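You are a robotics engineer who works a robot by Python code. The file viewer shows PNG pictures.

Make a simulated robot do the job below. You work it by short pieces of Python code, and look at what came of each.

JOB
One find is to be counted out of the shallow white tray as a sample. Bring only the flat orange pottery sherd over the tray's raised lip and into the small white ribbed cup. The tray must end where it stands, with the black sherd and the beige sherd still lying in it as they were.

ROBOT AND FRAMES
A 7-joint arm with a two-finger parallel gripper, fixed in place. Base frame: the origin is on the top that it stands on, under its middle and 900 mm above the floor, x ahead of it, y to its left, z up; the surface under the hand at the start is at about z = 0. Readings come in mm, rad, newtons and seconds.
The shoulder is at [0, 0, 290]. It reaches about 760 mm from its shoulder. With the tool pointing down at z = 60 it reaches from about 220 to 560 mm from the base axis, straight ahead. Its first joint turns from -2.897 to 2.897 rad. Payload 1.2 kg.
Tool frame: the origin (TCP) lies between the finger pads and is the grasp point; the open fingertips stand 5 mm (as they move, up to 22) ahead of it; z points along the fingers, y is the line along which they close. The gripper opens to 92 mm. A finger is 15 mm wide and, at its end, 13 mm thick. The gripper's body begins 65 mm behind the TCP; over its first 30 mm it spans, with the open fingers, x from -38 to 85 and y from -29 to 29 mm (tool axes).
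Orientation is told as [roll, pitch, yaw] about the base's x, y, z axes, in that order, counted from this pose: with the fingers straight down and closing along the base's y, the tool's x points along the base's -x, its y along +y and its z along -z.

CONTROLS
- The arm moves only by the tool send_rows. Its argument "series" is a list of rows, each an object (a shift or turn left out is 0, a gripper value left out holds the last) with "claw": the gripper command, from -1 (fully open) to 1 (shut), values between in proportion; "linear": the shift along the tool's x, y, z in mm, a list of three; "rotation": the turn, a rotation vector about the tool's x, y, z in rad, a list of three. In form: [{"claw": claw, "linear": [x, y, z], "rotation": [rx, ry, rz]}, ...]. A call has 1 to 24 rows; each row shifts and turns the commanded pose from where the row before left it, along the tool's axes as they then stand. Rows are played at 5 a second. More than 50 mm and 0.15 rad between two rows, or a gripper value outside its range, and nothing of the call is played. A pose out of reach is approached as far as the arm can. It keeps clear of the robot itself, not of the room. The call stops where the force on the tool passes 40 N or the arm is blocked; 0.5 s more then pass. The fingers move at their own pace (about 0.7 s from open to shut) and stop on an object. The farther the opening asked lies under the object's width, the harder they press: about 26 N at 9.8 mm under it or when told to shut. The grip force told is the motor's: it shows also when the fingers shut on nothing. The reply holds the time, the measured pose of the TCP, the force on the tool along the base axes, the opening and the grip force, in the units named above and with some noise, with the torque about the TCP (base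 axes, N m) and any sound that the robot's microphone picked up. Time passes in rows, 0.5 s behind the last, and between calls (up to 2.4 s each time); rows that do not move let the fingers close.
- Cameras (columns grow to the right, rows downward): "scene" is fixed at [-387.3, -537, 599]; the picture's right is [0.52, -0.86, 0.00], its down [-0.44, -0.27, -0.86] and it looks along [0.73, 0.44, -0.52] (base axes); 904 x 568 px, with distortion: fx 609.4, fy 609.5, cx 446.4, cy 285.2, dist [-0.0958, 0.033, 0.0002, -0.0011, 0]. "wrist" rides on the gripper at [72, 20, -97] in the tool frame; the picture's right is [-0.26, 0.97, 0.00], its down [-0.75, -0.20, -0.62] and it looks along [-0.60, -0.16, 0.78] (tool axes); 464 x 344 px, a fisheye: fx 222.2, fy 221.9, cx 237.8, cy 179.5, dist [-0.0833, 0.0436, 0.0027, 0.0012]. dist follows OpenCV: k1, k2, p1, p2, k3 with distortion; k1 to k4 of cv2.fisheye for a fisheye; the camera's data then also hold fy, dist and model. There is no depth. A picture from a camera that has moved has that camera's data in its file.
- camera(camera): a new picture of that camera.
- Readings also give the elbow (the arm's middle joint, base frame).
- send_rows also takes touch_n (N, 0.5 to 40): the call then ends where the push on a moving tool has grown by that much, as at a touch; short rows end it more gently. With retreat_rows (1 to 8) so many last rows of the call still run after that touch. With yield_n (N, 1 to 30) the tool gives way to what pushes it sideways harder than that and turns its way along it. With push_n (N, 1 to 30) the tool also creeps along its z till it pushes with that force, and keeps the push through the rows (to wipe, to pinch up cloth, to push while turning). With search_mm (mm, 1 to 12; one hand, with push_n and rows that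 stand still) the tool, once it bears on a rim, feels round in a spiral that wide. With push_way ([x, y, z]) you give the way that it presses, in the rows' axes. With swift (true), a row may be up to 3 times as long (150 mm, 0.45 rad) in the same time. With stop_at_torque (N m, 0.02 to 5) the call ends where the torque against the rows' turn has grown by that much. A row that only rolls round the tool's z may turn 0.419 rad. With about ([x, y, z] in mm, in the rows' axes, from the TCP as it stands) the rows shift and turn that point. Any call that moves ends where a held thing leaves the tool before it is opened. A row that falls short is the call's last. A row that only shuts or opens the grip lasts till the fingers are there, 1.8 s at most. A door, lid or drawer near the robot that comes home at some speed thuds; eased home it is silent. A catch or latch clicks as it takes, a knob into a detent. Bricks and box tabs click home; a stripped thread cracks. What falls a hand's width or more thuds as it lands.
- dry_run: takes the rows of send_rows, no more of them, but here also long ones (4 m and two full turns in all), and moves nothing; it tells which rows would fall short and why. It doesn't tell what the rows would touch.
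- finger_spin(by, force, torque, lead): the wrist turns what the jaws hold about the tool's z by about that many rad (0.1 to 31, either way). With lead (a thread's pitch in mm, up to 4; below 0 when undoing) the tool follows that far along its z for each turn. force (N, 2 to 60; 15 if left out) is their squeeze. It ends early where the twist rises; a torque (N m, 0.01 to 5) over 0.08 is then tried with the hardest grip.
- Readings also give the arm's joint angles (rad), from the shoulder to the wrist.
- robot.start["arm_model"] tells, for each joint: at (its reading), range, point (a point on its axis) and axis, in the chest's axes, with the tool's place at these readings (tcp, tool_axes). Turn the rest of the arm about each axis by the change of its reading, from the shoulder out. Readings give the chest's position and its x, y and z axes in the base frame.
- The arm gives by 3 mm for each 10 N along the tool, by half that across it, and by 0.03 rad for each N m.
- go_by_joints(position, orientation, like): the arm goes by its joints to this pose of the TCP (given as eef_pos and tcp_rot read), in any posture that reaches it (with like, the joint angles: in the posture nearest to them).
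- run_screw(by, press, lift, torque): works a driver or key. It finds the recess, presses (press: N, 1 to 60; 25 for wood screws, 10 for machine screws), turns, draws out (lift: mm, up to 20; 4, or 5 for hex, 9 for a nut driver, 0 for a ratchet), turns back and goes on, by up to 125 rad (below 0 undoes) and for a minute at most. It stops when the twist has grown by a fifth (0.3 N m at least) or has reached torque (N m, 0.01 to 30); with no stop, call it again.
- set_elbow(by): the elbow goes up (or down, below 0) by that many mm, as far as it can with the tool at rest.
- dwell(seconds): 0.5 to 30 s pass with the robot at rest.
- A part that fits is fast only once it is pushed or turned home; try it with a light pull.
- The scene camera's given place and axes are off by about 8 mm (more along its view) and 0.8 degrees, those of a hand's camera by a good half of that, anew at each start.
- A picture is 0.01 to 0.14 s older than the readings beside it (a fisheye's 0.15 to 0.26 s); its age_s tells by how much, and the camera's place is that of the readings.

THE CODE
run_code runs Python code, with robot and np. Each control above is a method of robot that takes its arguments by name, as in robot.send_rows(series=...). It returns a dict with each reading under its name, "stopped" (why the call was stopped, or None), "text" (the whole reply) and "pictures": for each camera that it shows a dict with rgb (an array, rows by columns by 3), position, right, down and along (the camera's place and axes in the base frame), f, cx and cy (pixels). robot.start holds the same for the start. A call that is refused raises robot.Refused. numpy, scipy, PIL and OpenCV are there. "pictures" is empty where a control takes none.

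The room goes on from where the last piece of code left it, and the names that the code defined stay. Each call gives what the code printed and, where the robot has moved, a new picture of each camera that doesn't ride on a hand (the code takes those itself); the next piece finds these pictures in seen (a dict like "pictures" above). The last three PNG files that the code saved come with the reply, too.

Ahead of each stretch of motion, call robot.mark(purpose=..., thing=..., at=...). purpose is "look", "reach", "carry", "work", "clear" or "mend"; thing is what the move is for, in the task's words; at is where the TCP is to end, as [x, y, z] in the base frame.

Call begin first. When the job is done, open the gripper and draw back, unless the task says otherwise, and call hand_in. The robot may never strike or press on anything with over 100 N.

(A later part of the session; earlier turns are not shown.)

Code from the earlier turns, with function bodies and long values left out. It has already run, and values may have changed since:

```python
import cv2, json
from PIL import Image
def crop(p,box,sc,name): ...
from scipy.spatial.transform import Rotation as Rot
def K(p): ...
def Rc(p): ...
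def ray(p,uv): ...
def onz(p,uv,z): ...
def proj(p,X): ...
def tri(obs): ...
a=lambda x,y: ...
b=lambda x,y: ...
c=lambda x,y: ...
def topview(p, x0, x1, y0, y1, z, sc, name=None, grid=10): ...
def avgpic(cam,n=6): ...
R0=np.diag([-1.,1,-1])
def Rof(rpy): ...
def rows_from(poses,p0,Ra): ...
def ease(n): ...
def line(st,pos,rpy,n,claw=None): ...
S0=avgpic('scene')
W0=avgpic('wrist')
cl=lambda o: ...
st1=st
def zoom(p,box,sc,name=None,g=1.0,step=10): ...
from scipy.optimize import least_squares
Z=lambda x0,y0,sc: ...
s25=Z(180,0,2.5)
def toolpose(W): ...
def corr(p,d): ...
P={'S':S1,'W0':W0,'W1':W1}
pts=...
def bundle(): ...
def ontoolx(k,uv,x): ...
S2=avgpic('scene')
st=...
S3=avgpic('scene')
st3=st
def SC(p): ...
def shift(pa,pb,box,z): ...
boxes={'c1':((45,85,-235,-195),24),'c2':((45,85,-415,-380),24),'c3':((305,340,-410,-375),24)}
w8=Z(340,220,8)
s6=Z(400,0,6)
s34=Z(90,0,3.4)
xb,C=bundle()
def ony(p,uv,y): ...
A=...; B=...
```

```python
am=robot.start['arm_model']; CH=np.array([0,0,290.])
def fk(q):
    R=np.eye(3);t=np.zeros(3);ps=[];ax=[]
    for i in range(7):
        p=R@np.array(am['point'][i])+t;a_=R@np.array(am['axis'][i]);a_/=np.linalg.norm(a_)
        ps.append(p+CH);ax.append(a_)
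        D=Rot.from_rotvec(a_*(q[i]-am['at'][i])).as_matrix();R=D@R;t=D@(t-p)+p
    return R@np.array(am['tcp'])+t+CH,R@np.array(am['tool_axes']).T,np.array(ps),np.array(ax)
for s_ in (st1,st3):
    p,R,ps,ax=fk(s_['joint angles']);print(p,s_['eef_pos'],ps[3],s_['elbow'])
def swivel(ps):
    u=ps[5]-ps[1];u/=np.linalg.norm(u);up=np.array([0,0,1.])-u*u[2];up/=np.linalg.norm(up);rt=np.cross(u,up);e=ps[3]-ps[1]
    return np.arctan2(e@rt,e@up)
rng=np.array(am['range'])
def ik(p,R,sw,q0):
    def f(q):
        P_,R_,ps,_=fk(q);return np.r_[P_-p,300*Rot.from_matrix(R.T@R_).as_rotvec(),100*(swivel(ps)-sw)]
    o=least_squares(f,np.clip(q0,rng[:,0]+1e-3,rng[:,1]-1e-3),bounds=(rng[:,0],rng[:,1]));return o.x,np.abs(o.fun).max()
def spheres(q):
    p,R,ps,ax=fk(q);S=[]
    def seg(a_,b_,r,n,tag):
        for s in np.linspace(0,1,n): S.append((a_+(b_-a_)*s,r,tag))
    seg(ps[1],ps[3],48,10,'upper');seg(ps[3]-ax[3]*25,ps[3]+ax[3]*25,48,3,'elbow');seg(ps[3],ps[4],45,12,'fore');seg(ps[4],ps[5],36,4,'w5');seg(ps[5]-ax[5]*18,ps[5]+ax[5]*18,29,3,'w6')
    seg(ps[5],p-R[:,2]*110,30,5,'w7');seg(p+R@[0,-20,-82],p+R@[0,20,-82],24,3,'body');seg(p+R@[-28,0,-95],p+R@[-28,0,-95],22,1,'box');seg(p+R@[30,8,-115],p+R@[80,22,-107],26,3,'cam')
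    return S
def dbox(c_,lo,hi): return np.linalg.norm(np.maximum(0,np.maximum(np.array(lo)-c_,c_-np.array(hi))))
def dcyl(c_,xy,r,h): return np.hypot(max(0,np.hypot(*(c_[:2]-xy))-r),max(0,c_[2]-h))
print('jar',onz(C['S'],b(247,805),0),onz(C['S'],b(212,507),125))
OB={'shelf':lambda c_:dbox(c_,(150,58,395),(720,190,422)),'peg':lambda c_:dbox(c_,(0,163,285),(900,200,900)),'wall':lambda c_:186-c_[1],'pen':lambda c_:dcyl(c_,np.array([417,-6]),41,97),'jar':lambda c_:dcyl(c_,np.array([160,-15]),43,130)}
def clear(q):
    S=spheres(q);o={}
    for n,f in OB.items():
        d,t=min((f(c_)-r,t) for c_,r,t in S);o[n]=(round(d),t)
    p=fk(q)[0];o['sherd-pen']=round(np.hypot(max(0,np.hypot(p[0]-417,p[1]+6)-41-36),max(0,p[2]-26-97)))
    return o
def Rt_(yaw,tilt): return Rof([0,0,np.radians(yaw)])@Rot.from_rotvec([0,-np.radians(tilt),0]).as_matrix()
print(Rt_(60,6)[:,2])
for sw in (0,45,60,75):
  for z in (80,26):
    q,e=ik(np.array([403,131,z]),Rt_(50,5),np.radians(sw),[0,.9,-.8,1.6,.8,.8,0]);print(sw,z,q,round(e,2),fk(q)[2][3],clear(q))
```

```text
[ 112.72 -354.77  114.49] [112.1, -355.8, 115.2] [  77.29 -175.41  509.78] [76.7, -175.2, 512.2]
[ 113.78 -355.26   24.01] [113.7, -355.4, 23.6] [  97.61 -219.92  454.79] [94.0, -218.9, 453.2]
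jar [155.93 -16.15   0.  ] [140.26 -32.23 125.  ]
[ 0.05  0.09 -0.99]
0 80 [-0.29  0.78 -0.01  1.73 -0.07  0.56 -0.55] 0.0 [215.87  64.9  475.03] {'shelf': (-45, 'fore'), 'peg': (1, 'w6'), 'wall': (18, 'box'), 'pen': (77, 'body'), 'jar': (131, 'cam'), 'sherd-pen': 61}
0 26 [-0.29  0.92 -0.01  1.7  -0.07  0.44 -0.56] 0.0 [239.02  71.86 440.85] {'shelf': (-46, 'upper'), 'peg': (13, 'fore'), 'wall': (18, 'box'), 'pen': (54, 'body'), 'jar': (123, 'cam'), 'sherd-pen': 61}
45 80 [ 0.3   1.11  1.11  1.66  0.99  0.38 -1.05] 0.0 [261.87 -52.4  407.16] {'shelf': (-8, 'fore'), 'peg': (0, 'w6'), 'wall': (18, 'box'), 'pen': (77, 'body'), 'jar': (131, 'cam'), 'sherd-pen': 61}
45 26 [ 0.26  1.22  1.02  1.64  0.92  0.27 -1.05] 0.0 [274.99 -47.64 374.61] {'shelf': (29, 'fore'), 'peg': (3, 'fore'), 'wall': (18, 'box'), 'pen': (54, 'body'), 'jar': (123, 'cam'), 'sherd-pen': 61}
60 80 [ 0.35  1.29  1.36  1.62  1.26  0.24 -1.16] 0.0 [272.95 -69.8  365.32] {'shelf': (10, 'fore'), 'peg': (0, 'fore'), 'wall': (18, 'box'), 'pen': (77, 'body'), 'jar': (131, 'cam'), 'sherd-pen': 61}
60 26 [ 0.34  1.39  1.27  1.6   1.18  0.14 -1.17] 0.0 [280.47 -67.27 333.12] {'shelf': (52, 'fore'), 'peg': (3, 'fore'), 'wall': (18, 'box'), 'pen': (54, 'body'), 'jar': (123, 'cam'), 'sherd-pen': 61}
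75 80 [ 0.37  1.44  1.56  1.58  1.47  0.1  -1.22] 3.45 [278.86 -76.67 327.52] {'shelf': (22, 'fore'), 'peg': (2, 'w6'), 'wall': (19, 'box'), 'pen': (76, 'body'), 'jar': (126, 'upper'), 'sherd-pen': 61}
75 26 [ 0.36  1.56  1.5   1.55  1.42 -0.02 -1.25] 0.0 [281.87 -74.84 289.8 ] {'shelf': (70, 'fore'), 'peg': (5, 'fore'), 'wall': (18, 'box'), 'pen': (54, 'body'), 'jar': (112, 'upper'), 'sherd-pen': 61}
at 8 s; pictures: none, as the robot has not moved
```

```python
for tilt in (5,9,13):
 for sw in (50,58,65):
  for z in (74,28):
    q,e=ik(np.array([403,131-20*np.sin(np.radians(tilt)),z]),Rt_(70,tilt),np.radians(sw),[.3,1.2,1.2,1.6,1.1,.3,-1.3]);ps=fk(q)[2];print(tilt,sw,z,q,round(e,1),ps[4].round(),ps[5].round(),clear(q))
# overlay of the sphere model on the scene pictures
for k,(Sx,s_) in enumerate(((S0,robot.start),(S3,st3))):
    im=zoom(Sx,(300,0,660,440),2.5,g=.6).copy()
    for c_,r,t in spheres(s_['joint angles']):
        u=(proj(C['S'],c_)[0]+.5-[300,0])*2.5; rr=r*609.4/((c_-C['S']['position'])@C['S']['along'])*2.5
        cv2.circle(im,tuple(int(v) for v in u),int(rr),(255,0,0),1)
    Image.fromarray(im).save('ab'[k]+'.png')
```

```text
5 50 74 [ 0.33  1.18  1.18  1.63  1.07  0.36 -1.46] 0.0 [377. 114. 319.] [397. 113. 269.] {'shelf': (5, 'fore'), 'peg': (4, 'fore'), 'wall': (16, 'box'), 'pen': (64, 'cam'), 'jar': (140, 'cam'), 'sherd-pen': 59}
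5 50 28 [ 0.3   1.28  1.11  1.61  1.01  0.27 -1.47] 0.0 [382. 112. 275.] [397. 113. 223.] {'shelf': (37, 'fore'), 'peg': (7, 'fore'), 'wall': (16, 'box'), 'pen': (30, 'cam'), 'jar': (135, 'cam'), 'sherd-pen': 59}
5 58 74 [ 0.35  1.28  1.32  1.6   1.22  0.28 -1.52] 0.0 [381. 113. 321.] [397. 113. 269.] {'shelf': (14, 'fore'), 'peg': (5, 'fore'), 'wall': (16, 'box'), 'pen': (64, 'cam'), 'jar': (138, 'upper'), 'sherd-pen': 59}
5 58 28 [ 0.34  1.37  1.24  1.58  1.15  0.2  -1.53] 0.0 [385. 112. 276.] [397. 113. 223.] {'shelf': (49, 'fore'), 'peg': (7, 'fore'), 'wall': (16, 'box'), 'pen': (30, 'cam'), 'jar': (130, 'upper'), 'sherd-pen': 59}
5 65 74 [ 0.37  1.36  1.43  1.58  1.33  0.21 -1.56] 0.0 [385. 113. 322.] [397. 113. 269.] {'shelf': (21, 'fore'), 'peg': (5, 'fore'), 'wall': (16, 'box'), 'pen': (64, 'cam'), 'jar': (133, 'upper'), 'sherd-pen': 59}
5 65 28 [ 0.36  1.45  1.35  1.56  1.27  0.13 -1.58] 0.0 [389. 111. 277.] [397. 113. 223.] {'shelf': (59, 'fore'), 'peg': (8, 'fore'), 'wall': (16, 'box'), 'pen': (30, 'cam'), 'jar': (123, 'upper'), 'sherd-pen': 59}
9 50 74 [ 0.39  1.17  1.17  1.69  0.96  0.34 -1.44] 0.0 [372.  95. 318.] [392.  99. 268.] {'shelf': (11, 'fore'), 'peg': (20, 'w6'), 'wall': (24, 'box'), 'pen': (57, 'cam'), 'jar': (134, 'cam'), 'sherd-pen': 58}
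9 50 28 [ 0.36  1.26  1.09  1.67  0.91  0.25 -1.45] 0.0 [377.  94. 273.] [392.  99. 222.] {'shelf': (44, 'fore'), 'peg': (25, 'fore'), 'wall': (24, 'box'), 'pen': (24, 'cam'), 'jar': (130, 'cam'), 'sherd-pen': 58}
9 58 74 [ 0.42  1.26  1.31  1.67  1.12  0.27 -1.5 ] 0.0 [376.  95. 319.] [392.  99. 268.] {'shelf': (18, 'fore'), 'peg': (20, 'w6'), 'wall': (24, 'box'), 'pen': (57, 'cam'), 'jar': (134, 'cam'), 'sherd-pen': 58}
9 58 28 [ 0.4   1.35  1.23  1.65  1.05  0.18 -1.52] 0.0 [380.  94. 274.] [392.  99. 222.] {'shelf': (55, 'fore'), 'peg': (25, 'fore'), 'wall': (24, 'box'), 'pen': (24, 'cam'), 'jar': (130, 'cam'), 'sherd-pen': 58}
9 65 74 [ 0.43  1.35  1.42  1.65  1.24  0.21 -1.54] 0.0 [379.  95. 320.] [392.  99. 268.] {'shelf': (24, 'fore'), 'peg': (20, 'w6'), 'wall': (24, 'box'), 'pen': (57, 'cam'), 'jar': (134, 'upper'), 'sherd-pen': 58}
9 65 28 [ 0.42  1.44  1.34  1.63  1.17  0.12 -1.56] 0.0 [383.  93. 275.] [392.  99. 222.] {'shelf': (63, 'fore'), 'peg': (25, 'fore'), 'wall': (24, 'box'), 'pen': (24, 'cam'), 'jar': (125, 'upper'), 'sherd-pen': 58}
13 50 74 [ 0.44  1.16  1.16  1.74  0.86  0.32 -1.42] 0.0 [367.  78. 314.] [388.  85. 265.] {'shelf': (19, 'fore'), 'peg': (34, 'w6'), 'wall': (32, 'box'), 'pen': (50, 'cam'), 'jar': (129, 'cam'), 'sherd-pen': 56}
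13 50 28 [ 0.41  1.25  1.08  1.72  0.81  0.23 -1.44] 0.0 [372.  77. 270.] [388.  85. 219.] {'shelf': (53, 'fore'), 'peg': (43, 'fore'), 'wall': (32, 'box'), 'pen': (19, 'cam'), 'jar': (126, 'cam'), 'sherd-pen': 56}
13 58 74 [ 0.48  1.25  1.3   1.72  1.02  0.26 -1.48] 0.0 [371.  78. 316.] [388.  85. 265.] {'shelf': (25, 'fore'), 'peg': (34, 'w6'), 'wall': (32, 'box'), 'pen': (50, 'cam'), 'jar': (129, 'cam'), 'sherd-pen': 56}
13 58 28 [ 0.45  1.34  1.21  1.7   0.96  0.17 -1.51] 0.0 [375.  76. 271.] [388.  85. 219.] {'shelf': (62, 'fore'), 'peg': (43, 'fore'), 'wall': (32, 'box'), 'pen': (19, 'cam'), 'jar': (126, 'cam'), 'sherd-pen': 56}
13 65 74 [ 0.49  1.34  1.41  1.7   1.15  0.2  -1.53] 0.0 [374.  77. 316.] [388.  85. 265.] {'shelf': (29, 'fore'), 'peg': (34, 'w6'), 'wall': (32, 'box'), 'pen': (50, 'cam'), 'jar': (129, 'cam'), 'sherd-pen': 56}
13 65 28 [ 0.48  1.43  1.32  1.68  1.08  0.11 -1.56] 0.0 [378.  76. 271.] [388.  85. 219.] {'shelf': (69, 'fore'), 'peg': (43, 'fore'), 'wall': (32, 'box'), 'pen': (19, 'cam'), 'jar': (126, 'upper'), 'sherd-pen': 56}
at 8 s; pictures: a.png, b.png
```

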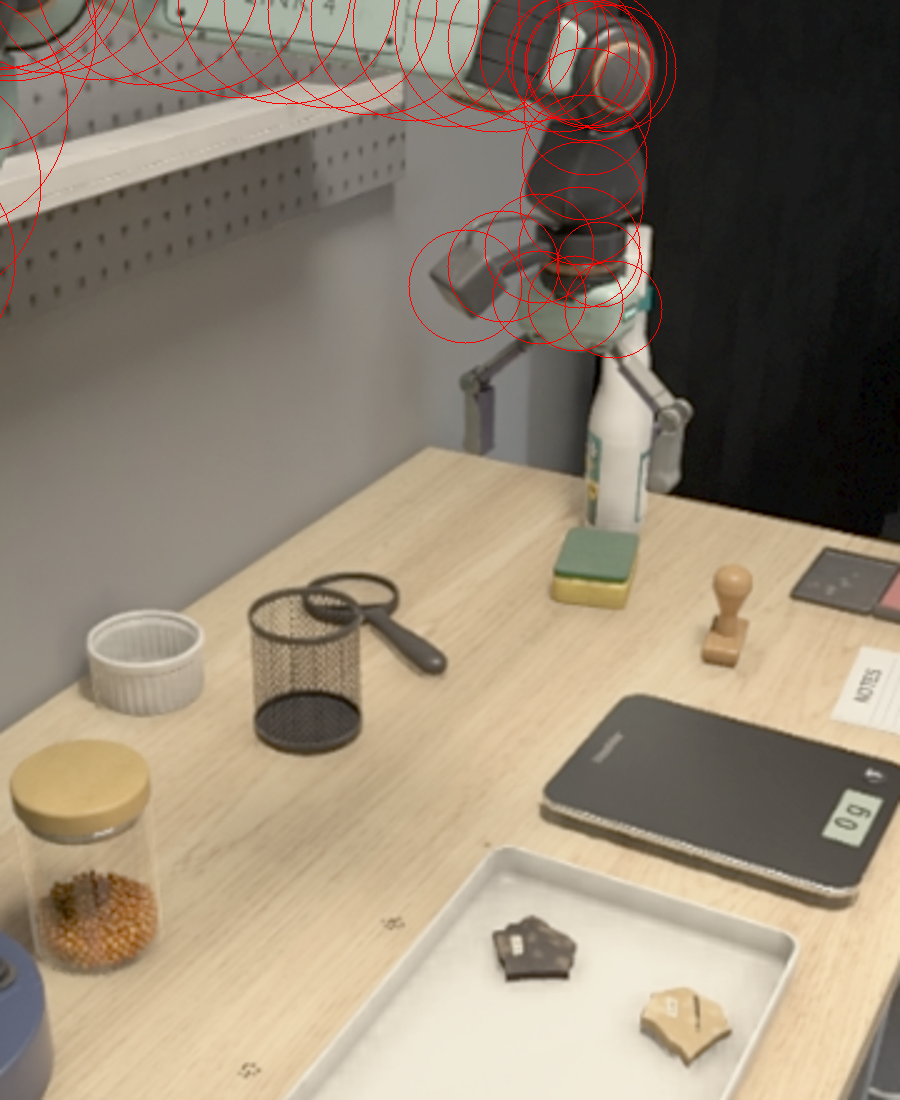

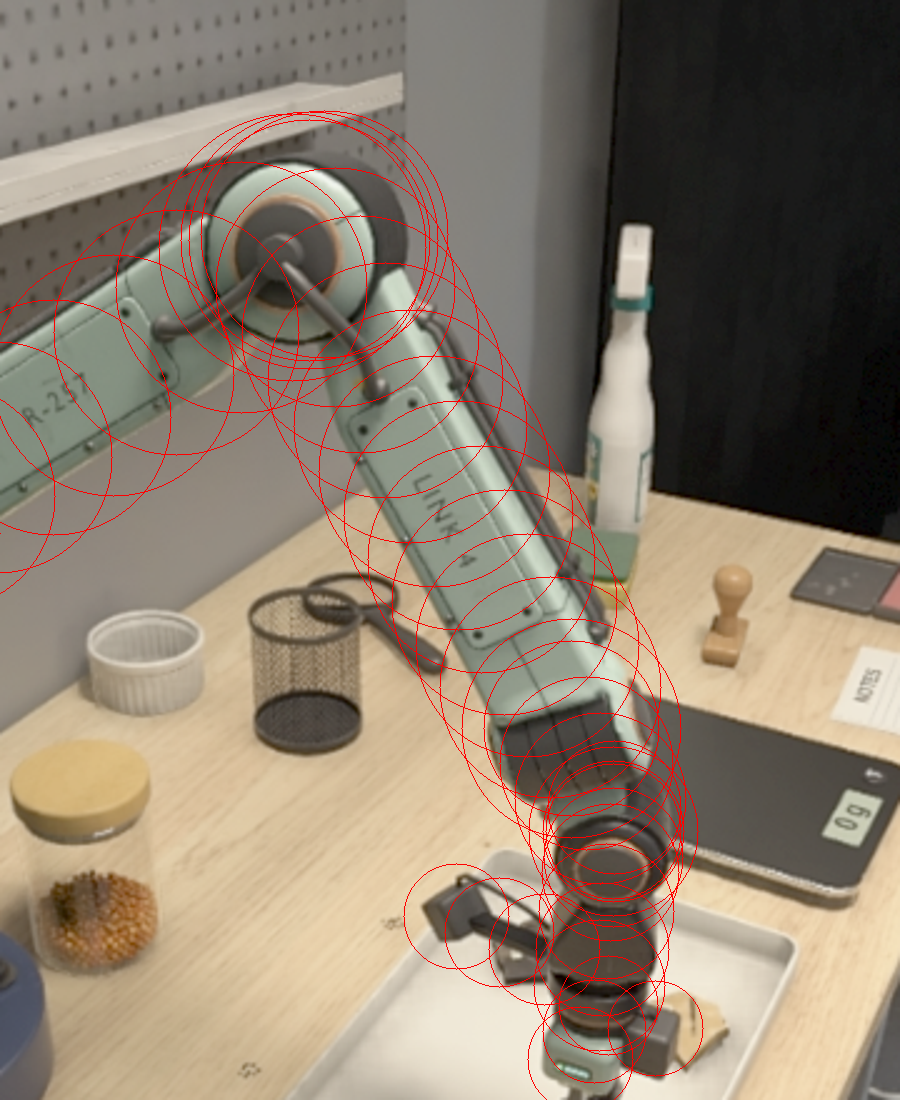

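```python
qa,e=ik(np.array([120,-350,105.]),Rt_(-84,0),swivel(fk(st3['joint angles'])[2]),st3['joint angles']);print(qa,e)
via=np.array([322,-65,125.]);Rv=Rt_(35,8)
qv,e=ik(via,Rv,np.radians(60),[.9,1.2,1.2,1.9,1.1,.3,-1.3]);print(qv,e)
for s in np.linspace(0,1,9):
    q=qa+(qv-qa)*s;p,R,ps,_=fk(q);print(p.round(),round(np.degrees(np.arccos(-R[2,2]))),ps[3].round(),clear(q))
def bez(Ps,s):
    Ps=[np.array(p,float) for p in Ps]
    while len(Ps)>1: Ps=[a_+(b_-a_)*s for a_,b_ in zip(Ps,Ps[1:])]
    return Ps[0]
q=qv;Re=Rt_(70,10);rv=Rot.from_matrix(Rv.T@Re).as_rotvec()
for s in np.linspace(0,1,9):
    p=bez([via,[322,20,100],[335,95,82],[402,128,80]],s);q,e=ik(p,Rv@Rot.from_rotvec(rv*s).as_matrix(),np.radians(60),q);print(p.round(),q,clear(q))
```

```text
[ 1.07  0.64 -0.25  1.92 -0.18  0.59  0.3 ] 5.684341886080802e-14
[ 1.17  1.12  1.54  2.15  1.15  0.3  -1.11] 2.2737367544323206e-13
[ 120. -350.  105.] 0 [  88. -175.  506.] {'shelf': (123, 'upper'), 'peg': (115, 'upper'), 'wall': (138, 'upper'), 'pen': (338, 'cam'), 'jar': (151, 'upper'), 'sherd-pen': 377}
[ 158. -315.   74.] 3 [  98. -185.  493.] {'shelf': (124, 'upper'), 'peg': (115, 'upper'), 'wall': (138, 'upper'), 'pen': (295, 'cam'), 'jar': (151, 'upper'), 'sherd-pen': 326}
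[ 193. -274.   52.] 6 [ 107. -193.  480.] {'shelf': (125, 'upper'), 'peg': (115, 'upper'), 'wall': (138, 'upper'), 'pen': (258, 'cam'), 'jar': (126, 'cam'), 'sherd-pen': 272}
[ 223. -230.   41.] 8 [ 114. -200.  468.] {'shelf': (126, 'upper'), 'peg': (115, 'upper'), 'wall': (138, 'upper'), 'pen': (215, 'body'), 'jar': (96, 'cam'), 'sherd-pen': 219}
[ 249. -187.   39.] 8 [ 121. -207.  457.] {'shelf': (127, 'upper'), 'peg': (115, 'upper'), 'wall': (138, 'upper'), 'pen': (167, 'body'), 'jar': (72, 'cam'), 'sherd-pen': 170}
[ 272. -147.   48.] 8 [ 125. -212.  446.] {'shelf': (128, 'upper'), 'peg': (115, 'upper'), 'wall': (138, 'upper'), 'pen': (128, 'body'), 'jar': (58, 'cam'), 'sherd-pen': 125}
[ 292. -112.   66.] 6 [ 129. -218.  435.] {'shelf': (129, 'upper'), 'peg': (115, 'upper'), 'wall': (138, 'upper'), 'pen': (101, 'box'), 'jar': (56, 'cam'), 'sherd-pen': 87}
[309. -84.  92.] 6 [ 130. -223.  425.] {'shelf': (121, 'fore'), 'peg': (115, 'upper'), 'wall': (138, 'upper'), 'pen': (96, 'box'), 'jar': (66, 'cam'), 'sherd-pen': 57}
[322. -65. 125.] 8 [ 130. -229.  416.] {'shelf': (93, 'fore'), 'peg': (115, 'upper'), 'wall': (138, 'upper'), 'pen': (113, 'body'), 'jar': (87, 'cam'), 'sherd-pen': 35}
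[322. -65. 125.] [ 1.17  1.12  1.54  2.15  1.15  0.3  -1.11] {'shelf': (93, 'fore'), 'peg': (115, 'upper'), 'wall': (138, 'upper'), 'pen': (113, 'body'), 'jar': (87, 'cam'), 'sherd-pen': 35}
[323. -34. 116.] [ 1.08  1.13  1.52  2.18  1.14  0.26 -1.08] {'shelf': (69, 'fore'), 'peg': (115, 'upper'), 'wall': (138, 'upper'), 'pen': (94, 'body'), 'jar': (71, 'cam'), 'sherd-pen': 21}
[325.  -4. 108.] [ 0.98  1.15  1.49  2.18  1.12  0.23 -1.07] {'shelf': (49, 'fore'), 'peg': (115, 'upper'), 'wall': (138, 'upper'), 'pen': (80, 'body'), 'jar': (60, 'cam'), 'sherd-pen': 15}
[330.  25. 100.] [ 0.88  1.17  1.47  2.16  1.12  0.21 -1.07] {'shelf': (32, 'fore'), 'peg': (114, 'w6'), 'wall': (130, 'box'), 'pen': (69, 'body'), 'jar': (54, 'cam'), 'sherd-pen': 16}
[337.  51.  94.] [ 0.78  1.18  1.44  2.11  1.11  0.2  -1.1 ] {'shelf': (22, 'fore'), 'peg': (90, 'w6'), 'wall': (103, 'box'), 'pen': (63, 'body'), 'jar': (56, 'cam'), 'sherd-pen': 21}
[347.  75.  89.] [ 0.69  1.2   1.41  2.04  1.11  0.2  -1.16] {'shelf': (18, 'fore'), 'peg': (68, 'w6'), 'wall': (79, 'box'), 'pen': (60, 'body'), 'jar': (65, 'cam'), 'sherd-pen': 30}
[361.  96.  84.] [ 0.6   1.22  1.39  1.95  1.11  0.21 -1.24] {'shelf': (17, 'fore'), 'peg': (49, 'w6'), 'wall': (58, 'box'), 'pen': (61, 'body'), 'jar': (82, 'cam'), 'sherd-pen': 39}
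[379. 114.  81.] [ 0.52  1.25  1.37  1.83  1.12  0.23 -1.36] {'shelf': (17, 'fore'), 'peg': (34, 'w6'), 'wall': (40, 'box'), 'pen': (65, 'body'), 'jar': (105, 'cam'), 'sherd-pen': 49}
[402. 128.  80.] [ 0.44  1.27  1.35  1.68  1.14  0.26 -1.5 ] {'shelf': (16, 'fore'), 'peg': (22, 'w6'), 'wall': (26, 'box'), 'pen': (61, 'cam'), 'jar': (134, 'cam'), 'sherd-pen': 58}
at 8 s; pictures: none, as the robot has not moved
```

```python
pa=np.array([122,-348,100.])
qa,e=ik(pa,Rt_(-82,0),swivel(fk(st3['joint angles'])[2]),st3['joint angles'])
mid=np.array([252,-235,140.]);Rmid=Rt_(-25,3)
qm,e=ik(mid,Rmid,np.radians(29),[1.1,.7,.8,2,.6,.5,-.5])
via=np.array([320,-65,115.]);Rv=Rt_(35,8)
qv,e=ik(via,Rv,np.radians(62),qv)
for A_,B_ in((qa,qm),(qm,qv)):
  print(B_)
  for s in np.linspace(0,1,5):
    q=A_+(B_-A_)*s;p,R,ps,_=fk(q);print(p.round(),round(np.degrees(np.arccos(-R[2,2]))),ps[3].round(),clear(q))
robot.mark(purpose='carry',thing='orange pottery sherd',at=[402,129,30])
p0=np.array(st['eef_pos']);Ra=Rof(st['tcp_rot']);rv=Rot.from_matrix(Ra.T@Rt_(-82,0)).as_rotvec()
poses=[(bez([p0,p0+[0,0,30],p0+[0,0,58],pa],s),Ra@Rot.from_rotvec(rv*s*s).as_matrix(),None) for s in ease(6)]
st=robot.send_rows(series=rows_from(poses,p0,Ra));print(st['text'])
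W4=avgpic('wrist',3);S4=avgpic('scene',3);st4=st
zoom(W4,(140,60,340,230),6,'a.png',.7)
zoom(S4,(485,360,590,490),9,'b.png',.7)
```

```text
[ 1.46  0.68  1.03  2.05  0.66  0.52 -0.52]
[ 122. -348.  100.] 0 [  90. -177.  504.] {'shelf': (123, 'upper'), 'peg': (115, 'upper'), 'wall': (138, 'upper'), 'pen': (335, 'cam'), 'jar': (151, 'upper'), 'sherd-pen': 375}
[ 161. -317.   88.] 2 [  81. -183.  502.] {'shelf': (127, 'upper'), 'peg': (115, 'upper'), 'wall': (138, 'upper'), 'pen': (302, 'cam'), 'jar': (151, 'upper'), 'sherd-pen': 326}
[ 197. -287.   91.] 3 [  72. -188.  501.] {'shelf': (129, 'upper'), 'peg': (115, 'upper'), 'wall': (138, 'upper'), 'pen': (277, 'cam'), 'jar': (146, 'cam'), 'sherd-pen': 280}
[ 228. -259.  109.] 2 [  60. -190.  503.] {'shelf': (131, 'upper'), 'peg': (115, 'upper'), 'wall': (138, 'upper'), 'pen': (250, 'body'), 'jar': (136, 'cam'), 'sherd-pen': 239}
[ 252. -235.  140.] 3 [  47. -191.  506.] {'shelf': (133, 'upper'), 'peg': (115, 'upper'), 'wall': (138, 'upper'), 'pen': (231, 'body'), 'jar': (141, 'cam'), 'sherd-pen': 206}
[ 1.16  1.17  1.54  2.16  1.18  0.26 -1.11]
[ 252. -235.  140.] 3 [  47. -191.  506.] {'shelf': (133, 'upper'), 'peg': (115, 'upper'), 'wall': (138, 'upper'), 'pen': (231, 'body'), 'jar': (141, 'cam'), 'sherd-pen': 206}
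[ 277. -191.  125.] 3 [  67. -208.  483.] {'shelf': (134, 'upper'), 'peg': (115, 'upper'), 'wall': (138, 'upper'), 'pen': (184, 'body'), 'jar': (117, 'cam'), 'sherd-pen': 155}
[ 296. -147.  117.] 4 [  88. -221.  458.] {'shelf': (134, 'upper'), 'peg': (115, 'upper'), 'wall': (138, 'upper'), 'pen': (146, 'body'), 'jar': (98, 'cam'), 'sherd-pen': 108}
[ 310. -104.  113.] 6 [ 111. -230.  431.] {'shelf': (125, 'fore'), 'peg': (115, 'upper'), 'wall': (138, 'upper'), 'pen': (121, 'body'), 'jar': (86, 'cam'), 'sherd-pen': 68}
[320. -65. 115.] 8 [ 133. -234.  403.] {'shelf': (96, 'fore'), 'peg': (115, 'upper'), 'wall': (138, 'upper'), 'pen': (106, 'body'), 'jar': (79, 'cam'), 'sherd-pen': 37}
t: 9.9
eef_pos: [121.7, -348.9, 100.8]
tcp_rot: [0.0, 0.002, -1.425]
contact_force: [-0.3, 0.1, 0.3]
torque: [-0.01, -0.01, 0.04]
opening: 42.4
grip_force: 22.7
joint angles: [1.084, 0.646, -0.22, 1.927, -0.157, 0.578, 0.25]
elbow: [89.8, -175.6, 499.5]
joints allow a turn about the tool's z of: [2.967, -3.491]
chest position: [-0.6, -0.3, 289.8]
chest axes: [[1.0, 0.0, 0.0], [0.0, 1.0, 0.0], [0.0, 0.0, 1.0]]
at 10 s; pictures: scene, a.png, b.png
```

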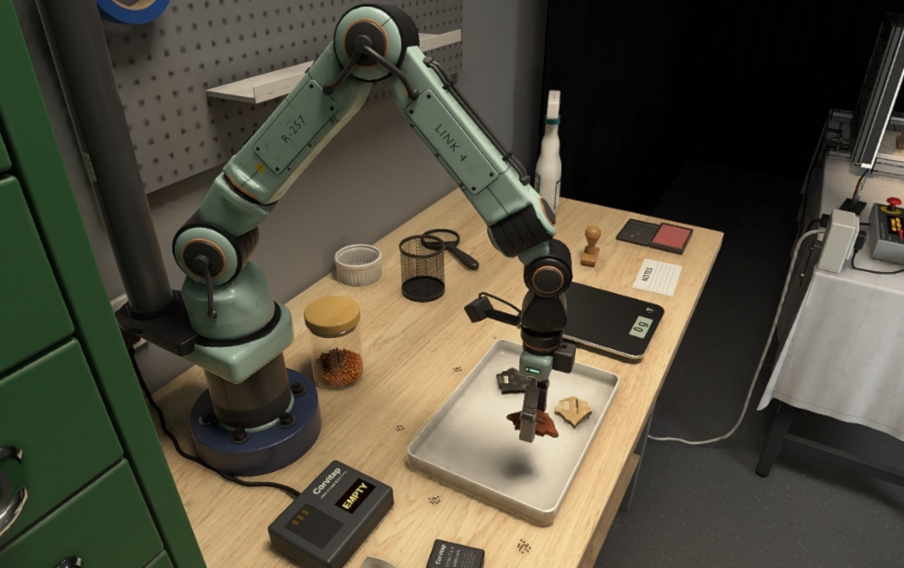

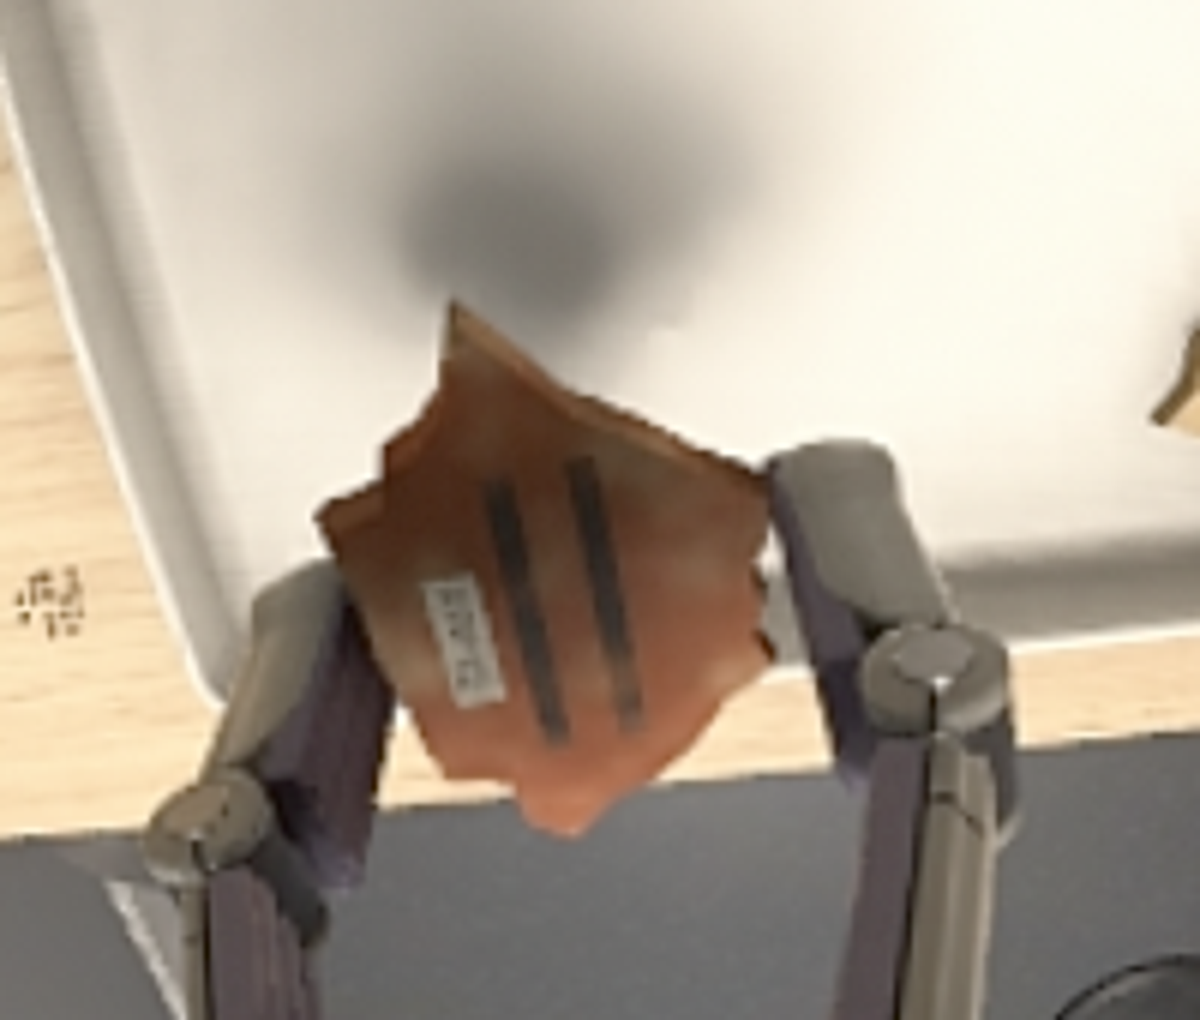

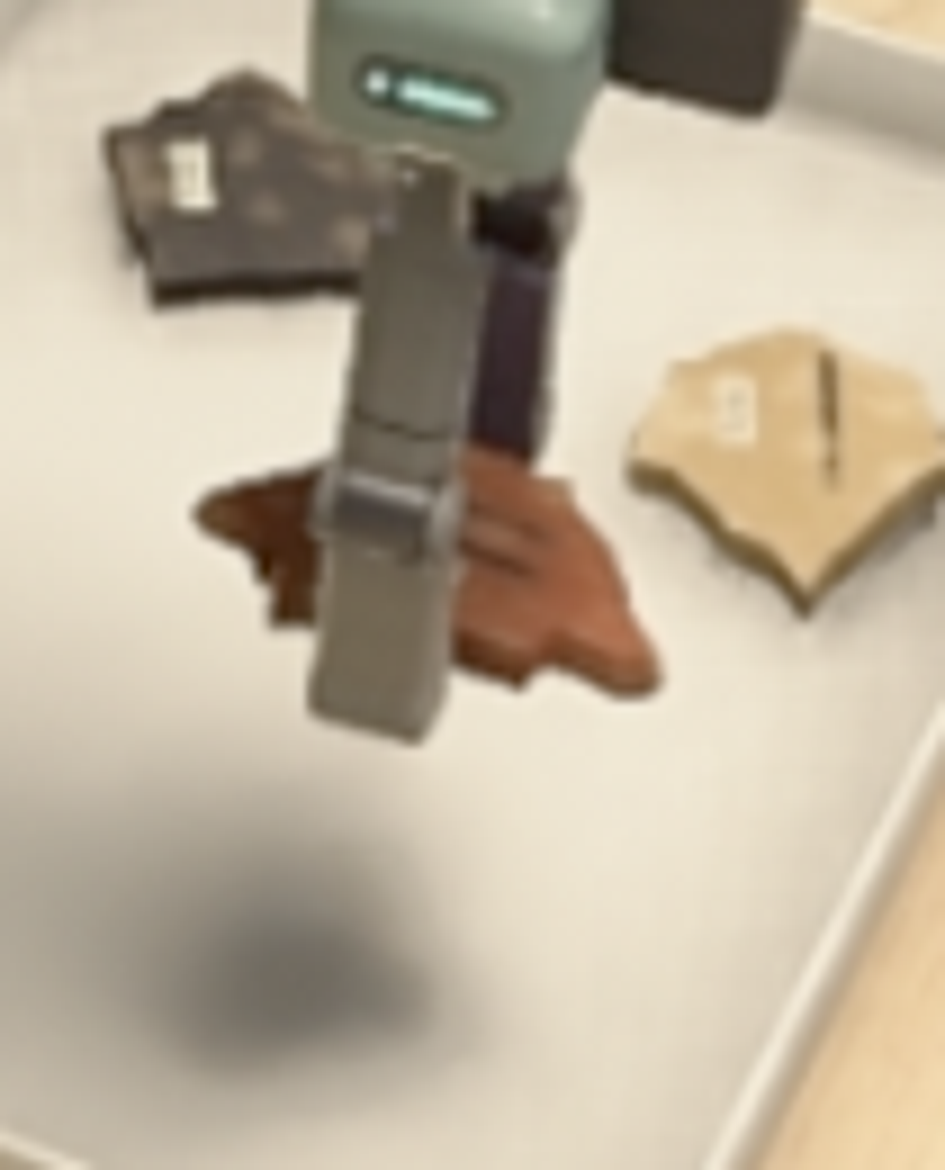

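```python
rpy=lambda R:Rot.from_matrix(R@R0).as_euler('xyz').tolist()
st=robot.go_by_joints(position=mid.tolist(),orientation=rpy(Rmid),like=qm.tolist());print(st['text'])
sw=np.degrees(swivel(fk(st['joint angles'])[2]));print('swivel',sw)
W5=avgpic('wrist',2)
if not st['stopped'] and abs(sw-29)<12 and st['opening']>39:
    st=robot.go_by_joints(position=via.tolist(),orientation=rpy(Rv),like=qv.tolist());print(st['text'])
    print('swivel',np.degrees(swivel(fk(st['joint angles'])[2])),clear(st['joint angles']))
W6=avgpic('wrist',4);S6=avgpic('scene',3);st6=st
zoom(W6,(0,0,464,344),2.5,'a.png',.8)
```

```text
t: 12.1
eef_pos: [252.2, -235.1, 140.0]
tcp_rot: [0.005, -0.052, -0.435]
contact_force: [0.2, 0.4, 0.5]
torque: [0.02, 0.01, -0.01]
opening: 42.4
grip_force: 22.2
joint angles: [1.431, 0.649, 0.963, 2.054, 0.599, 0.531, -0.504]
elbow: [50.2, -183.4, 513.8]
chest position: [-0.6, -0.3, 289.8]
chest axes: [[1.0, 0.0, 0.0], [0.0, 1.0, 0.0], [0.0, 0.0, 1.0]]
swivel 26.46857848330651
t: 13.7
eef_pos: [320.6, -64.9, 115.1]
tcp_rot: [-0.001, -0.142, 0.613]
contact_force: [-0.2, -1.0, -1.2]
torque: [0.02, 0.03, 0.0]
opening: 42.4
grip_force: 22.1
joint angles: [1.168, 1.182, 1.55, 2.161, 1.196, 0.25, -1.121]
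elbow: [131.7, -234.9, 401.1]
chest position: [-0.6, -0.3, 289.8]
chest axes: [[1.0, 0.0, 0.0], [0.0, 1.0, 0.0], [0.0, 0.0, 1.0]]
swivel 63.010298908602586 {'shelf': (96, 'fore'), 'peg': (115, 'upper'), 'wall': (138, 'upper'), 'pen': (106, 'body'), 'jar': (78, 'cam'), 'sherd-pen': 37}
at 14 s; pictures: scene, a.png
```

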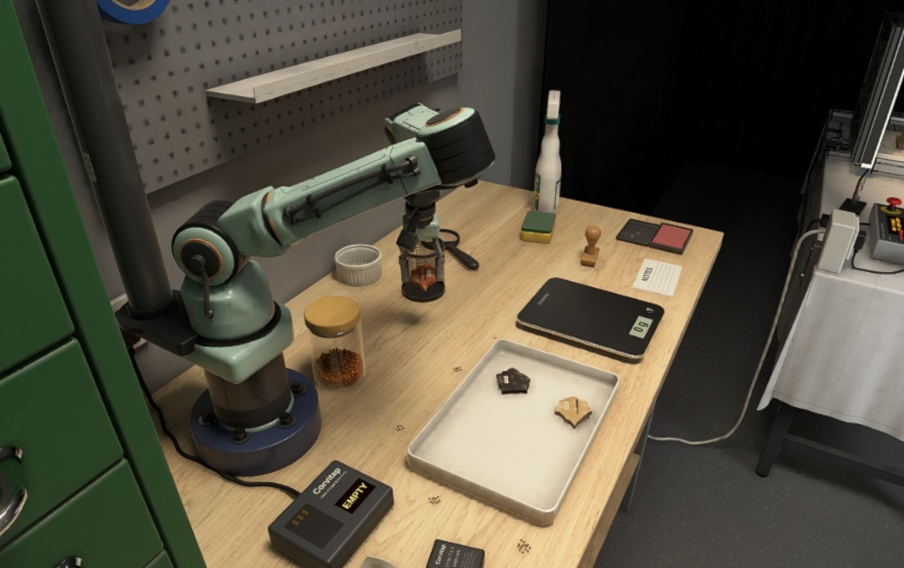

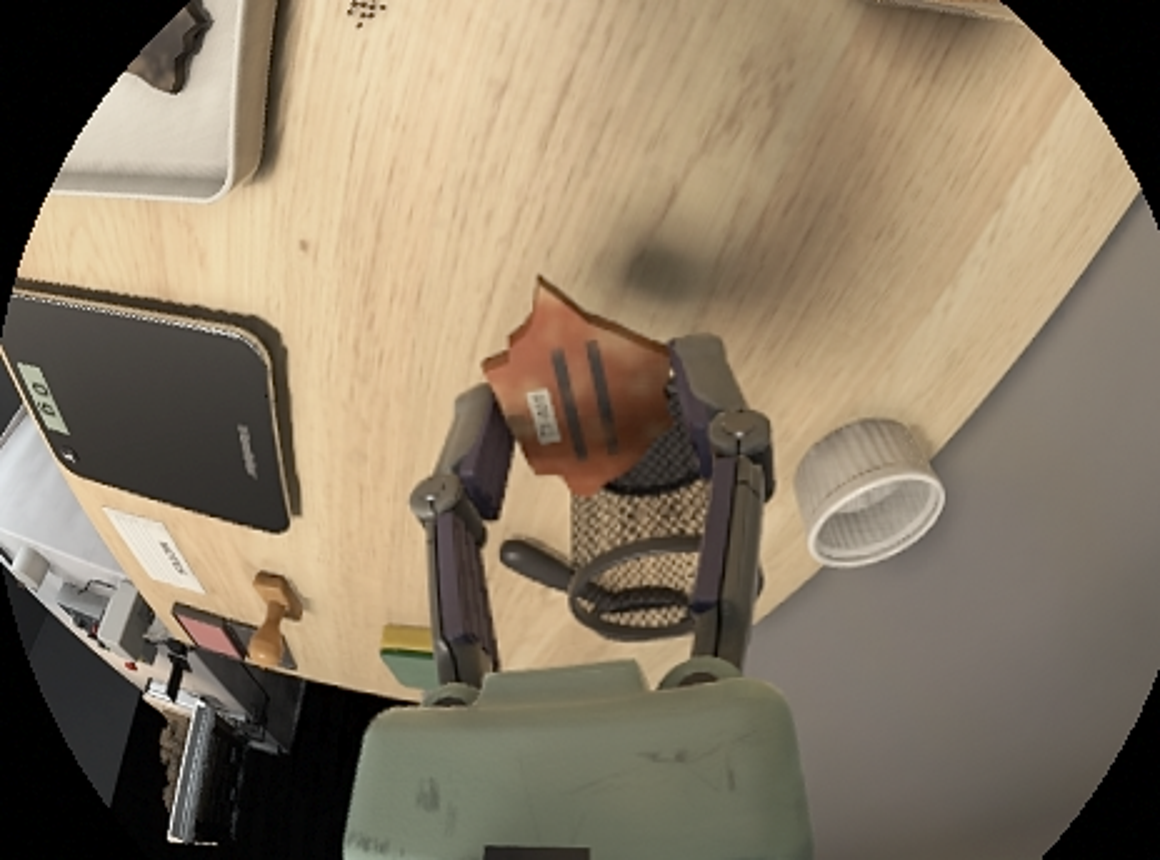

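```python
for y,z in ((-10,105),(15,98),(50,90)):
  print(y,[(sw,clear(ik(np.array([320,y,z]),Rt_(50,10),np.radians(sw),qv)[0])['shelf'][0]) for sw in (0,20,30,40,50,63)])
P['W6']=W6
pts['T_knot']['W6']=c(304,246);pts['cuprim']['W6']=c(876,520);pts['T_specks1']['W6']=c(366,9)
xb,C=bundle()
zoom(W6,(310,160,386,232),14,'a.png')
topview(C['W6'],340,460,72,192,46,8,'b.png')
```

```text
-10 [(0, 40), (20, 63), (30, 63), (40, 63), (50, 62), (63, 62)]
15 [(0, 26), (20, 45), (30, 47), (40, 46), (50, 46), (63, 45)]
50 [(0, -2), (20, 19), (30, 25), (40, 28), (50, 28), (63, 27)]
rms 0.8118791173875237 max 3.5253830335460163 [-4.93 -1.58 -2.17] [-0.13  0.43  0.91] [ 1.47  2.63 -0.28] [-0.11 -0.28  0.17] 7.174422077327502 {28: np.float64(15.666497700678772), 46: np.float64(2.6993585822192547)}
blacklabel [ 253.95 -252.29   14.9 ]
beigelabel [ 247.38 -352.71   15.91]
T_specks1 [ 253.23 -167.96   -0.8 ]
T_knot [ 358.05 -180.24   -2.01]
T_specks2 [  20.49 -269.03    0.17]
T_specks3 [  13.8  -389.73    0.67]
olabel [ 100.87 -354.57   16.76]
otip [ 105.76 -324.03    9.14]
oc1 [  89.89 -340.7    14.31]
oc2 [ 130.41 -366.6    10.09]
oc3 [ 131.96 -346.59    9.69]
oc4 [  94.28 -374.07   13.64]
otip2 [ 106.04 -387.81    9.67]
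beigetip [ 217.36 -374.05    9.95]
d1 [ 448.86 -405.58   16.78]
d2 [ 451.58 -380.98   14.1 ]
d3 [ 509.8  -380.63   18.47]
d4 [ 506.59 -405.01   21.17]
T_n1 [ 630.86 -413.76    0.29]
T_n2 [ 625.21 -339.55   -0.13]
T_n3 [ 749.72 -331.24    0.1 ]
T_n4 [ 757.45 -406.41   -0.19]
cuprim [401.18 133.2   48.38]
penrim [416.94  -3.94  96.53]
T_corner [968.89 192.07  -0.04]
spray [856.09 -65.58 258.87]
h1 [877.96 174.68 311.75]
h2 [876.02 173.39 338.12]
h3 [873.16 171.78 364.08]
h4 [846.99 168.77 339.9 ]
h5 [834.82 178.81 337.44]
h6 [813.69 181.94 336.78]
at 14 s; pictures: a.png, b.png
```

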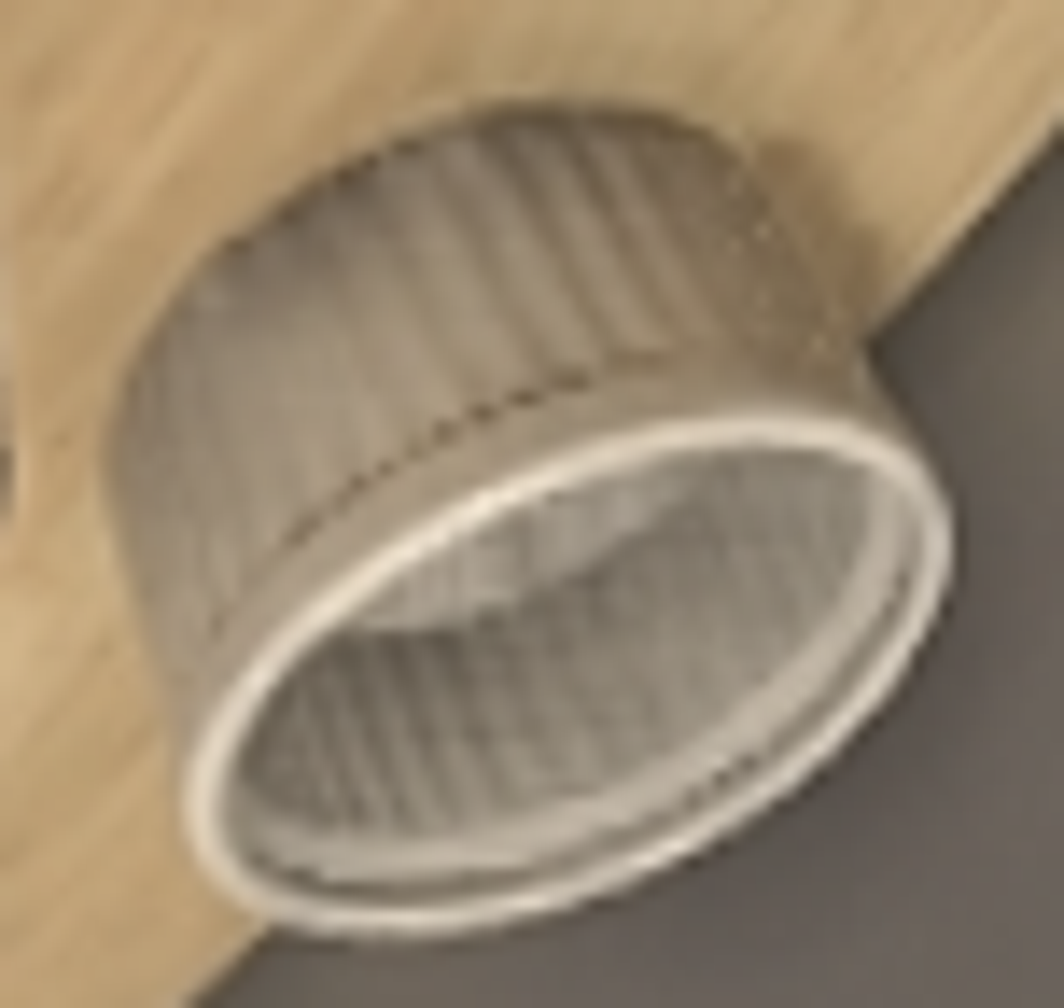

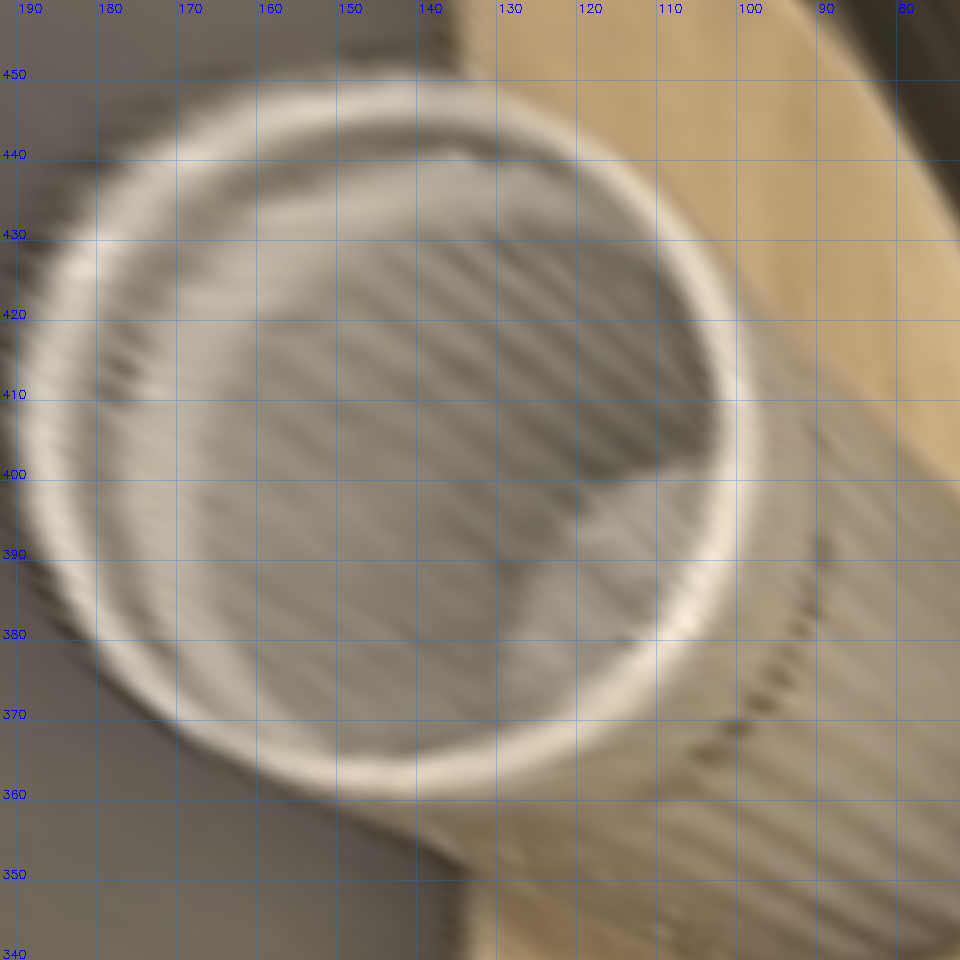

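```python
def curve(st,ctrl,Rb,n,claw=None):
    p0=np.array(st['eef_pos']);Ra=Rof(st['tcp_rot']);rv=Rot.from_matrix(Ra.T@Rb).as_rotvec()
    return rows_from([(bez([p0]+ctrl,s),Ra@Rot.from_rotvec(rv*s).as_matrix(),claw) for s in ease(n)],p0,Ra)
rows=curve(st,[[312,0,95],[332,55,84]],Rt_(58,10),9)
d=robot.dry_run(series=rows)['text'];print(d)
if 'every row' in d:
    st=robot.send_rows(series=rows);print(st['text'])
    print('swivel',np.degrees(swivel(fk(st['joint angles'])[2])),clear(st['joint angles']))
W7=avgpic('wrist',4);S7=avgpic('scene',3);st7=st
zoom(W7,(0,0,464,344),2.5,'a.png',.8)
zoom(S7,(190,40,490,320),4,'b.png',.7)
```

```text
every row is in reach
t: 16.0
eef_pos: [331.2, 55.6, 83.8]
tcp_rot: [0.0, -0.168, 1.006]
contact_force: [-0.1, 0.5, 0.2]
torque: [-0.02, 0.01, 0.02]
opening: 42.4
grip_force: 22.4
joint angles: [0.784, 1.251, 1.457, 2.131, 1.143, 0.148, -1.189]
elbow: [214.6, -173.8, 379.2]
joints allow a turn about the tool's z of: [4.189, -1.92]
chest position: [-0.6, -0.3, 289.8]
chest axes: [[1.0, 0.0, 0.0], [0.0, 1.0, 0.0], [0.0, 0.0, 1.0]]
swivel 63.25858633923981 {'shelf': (31, 'fore'), 'peg': (90, 'w6'), 'wall': (100, 'box'), 'pen': (56, 'body'), 'jar': (48, 'cam'), 'sherd-pen': 27}
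at 16 s; pictures: scene, a.png, b.png
```

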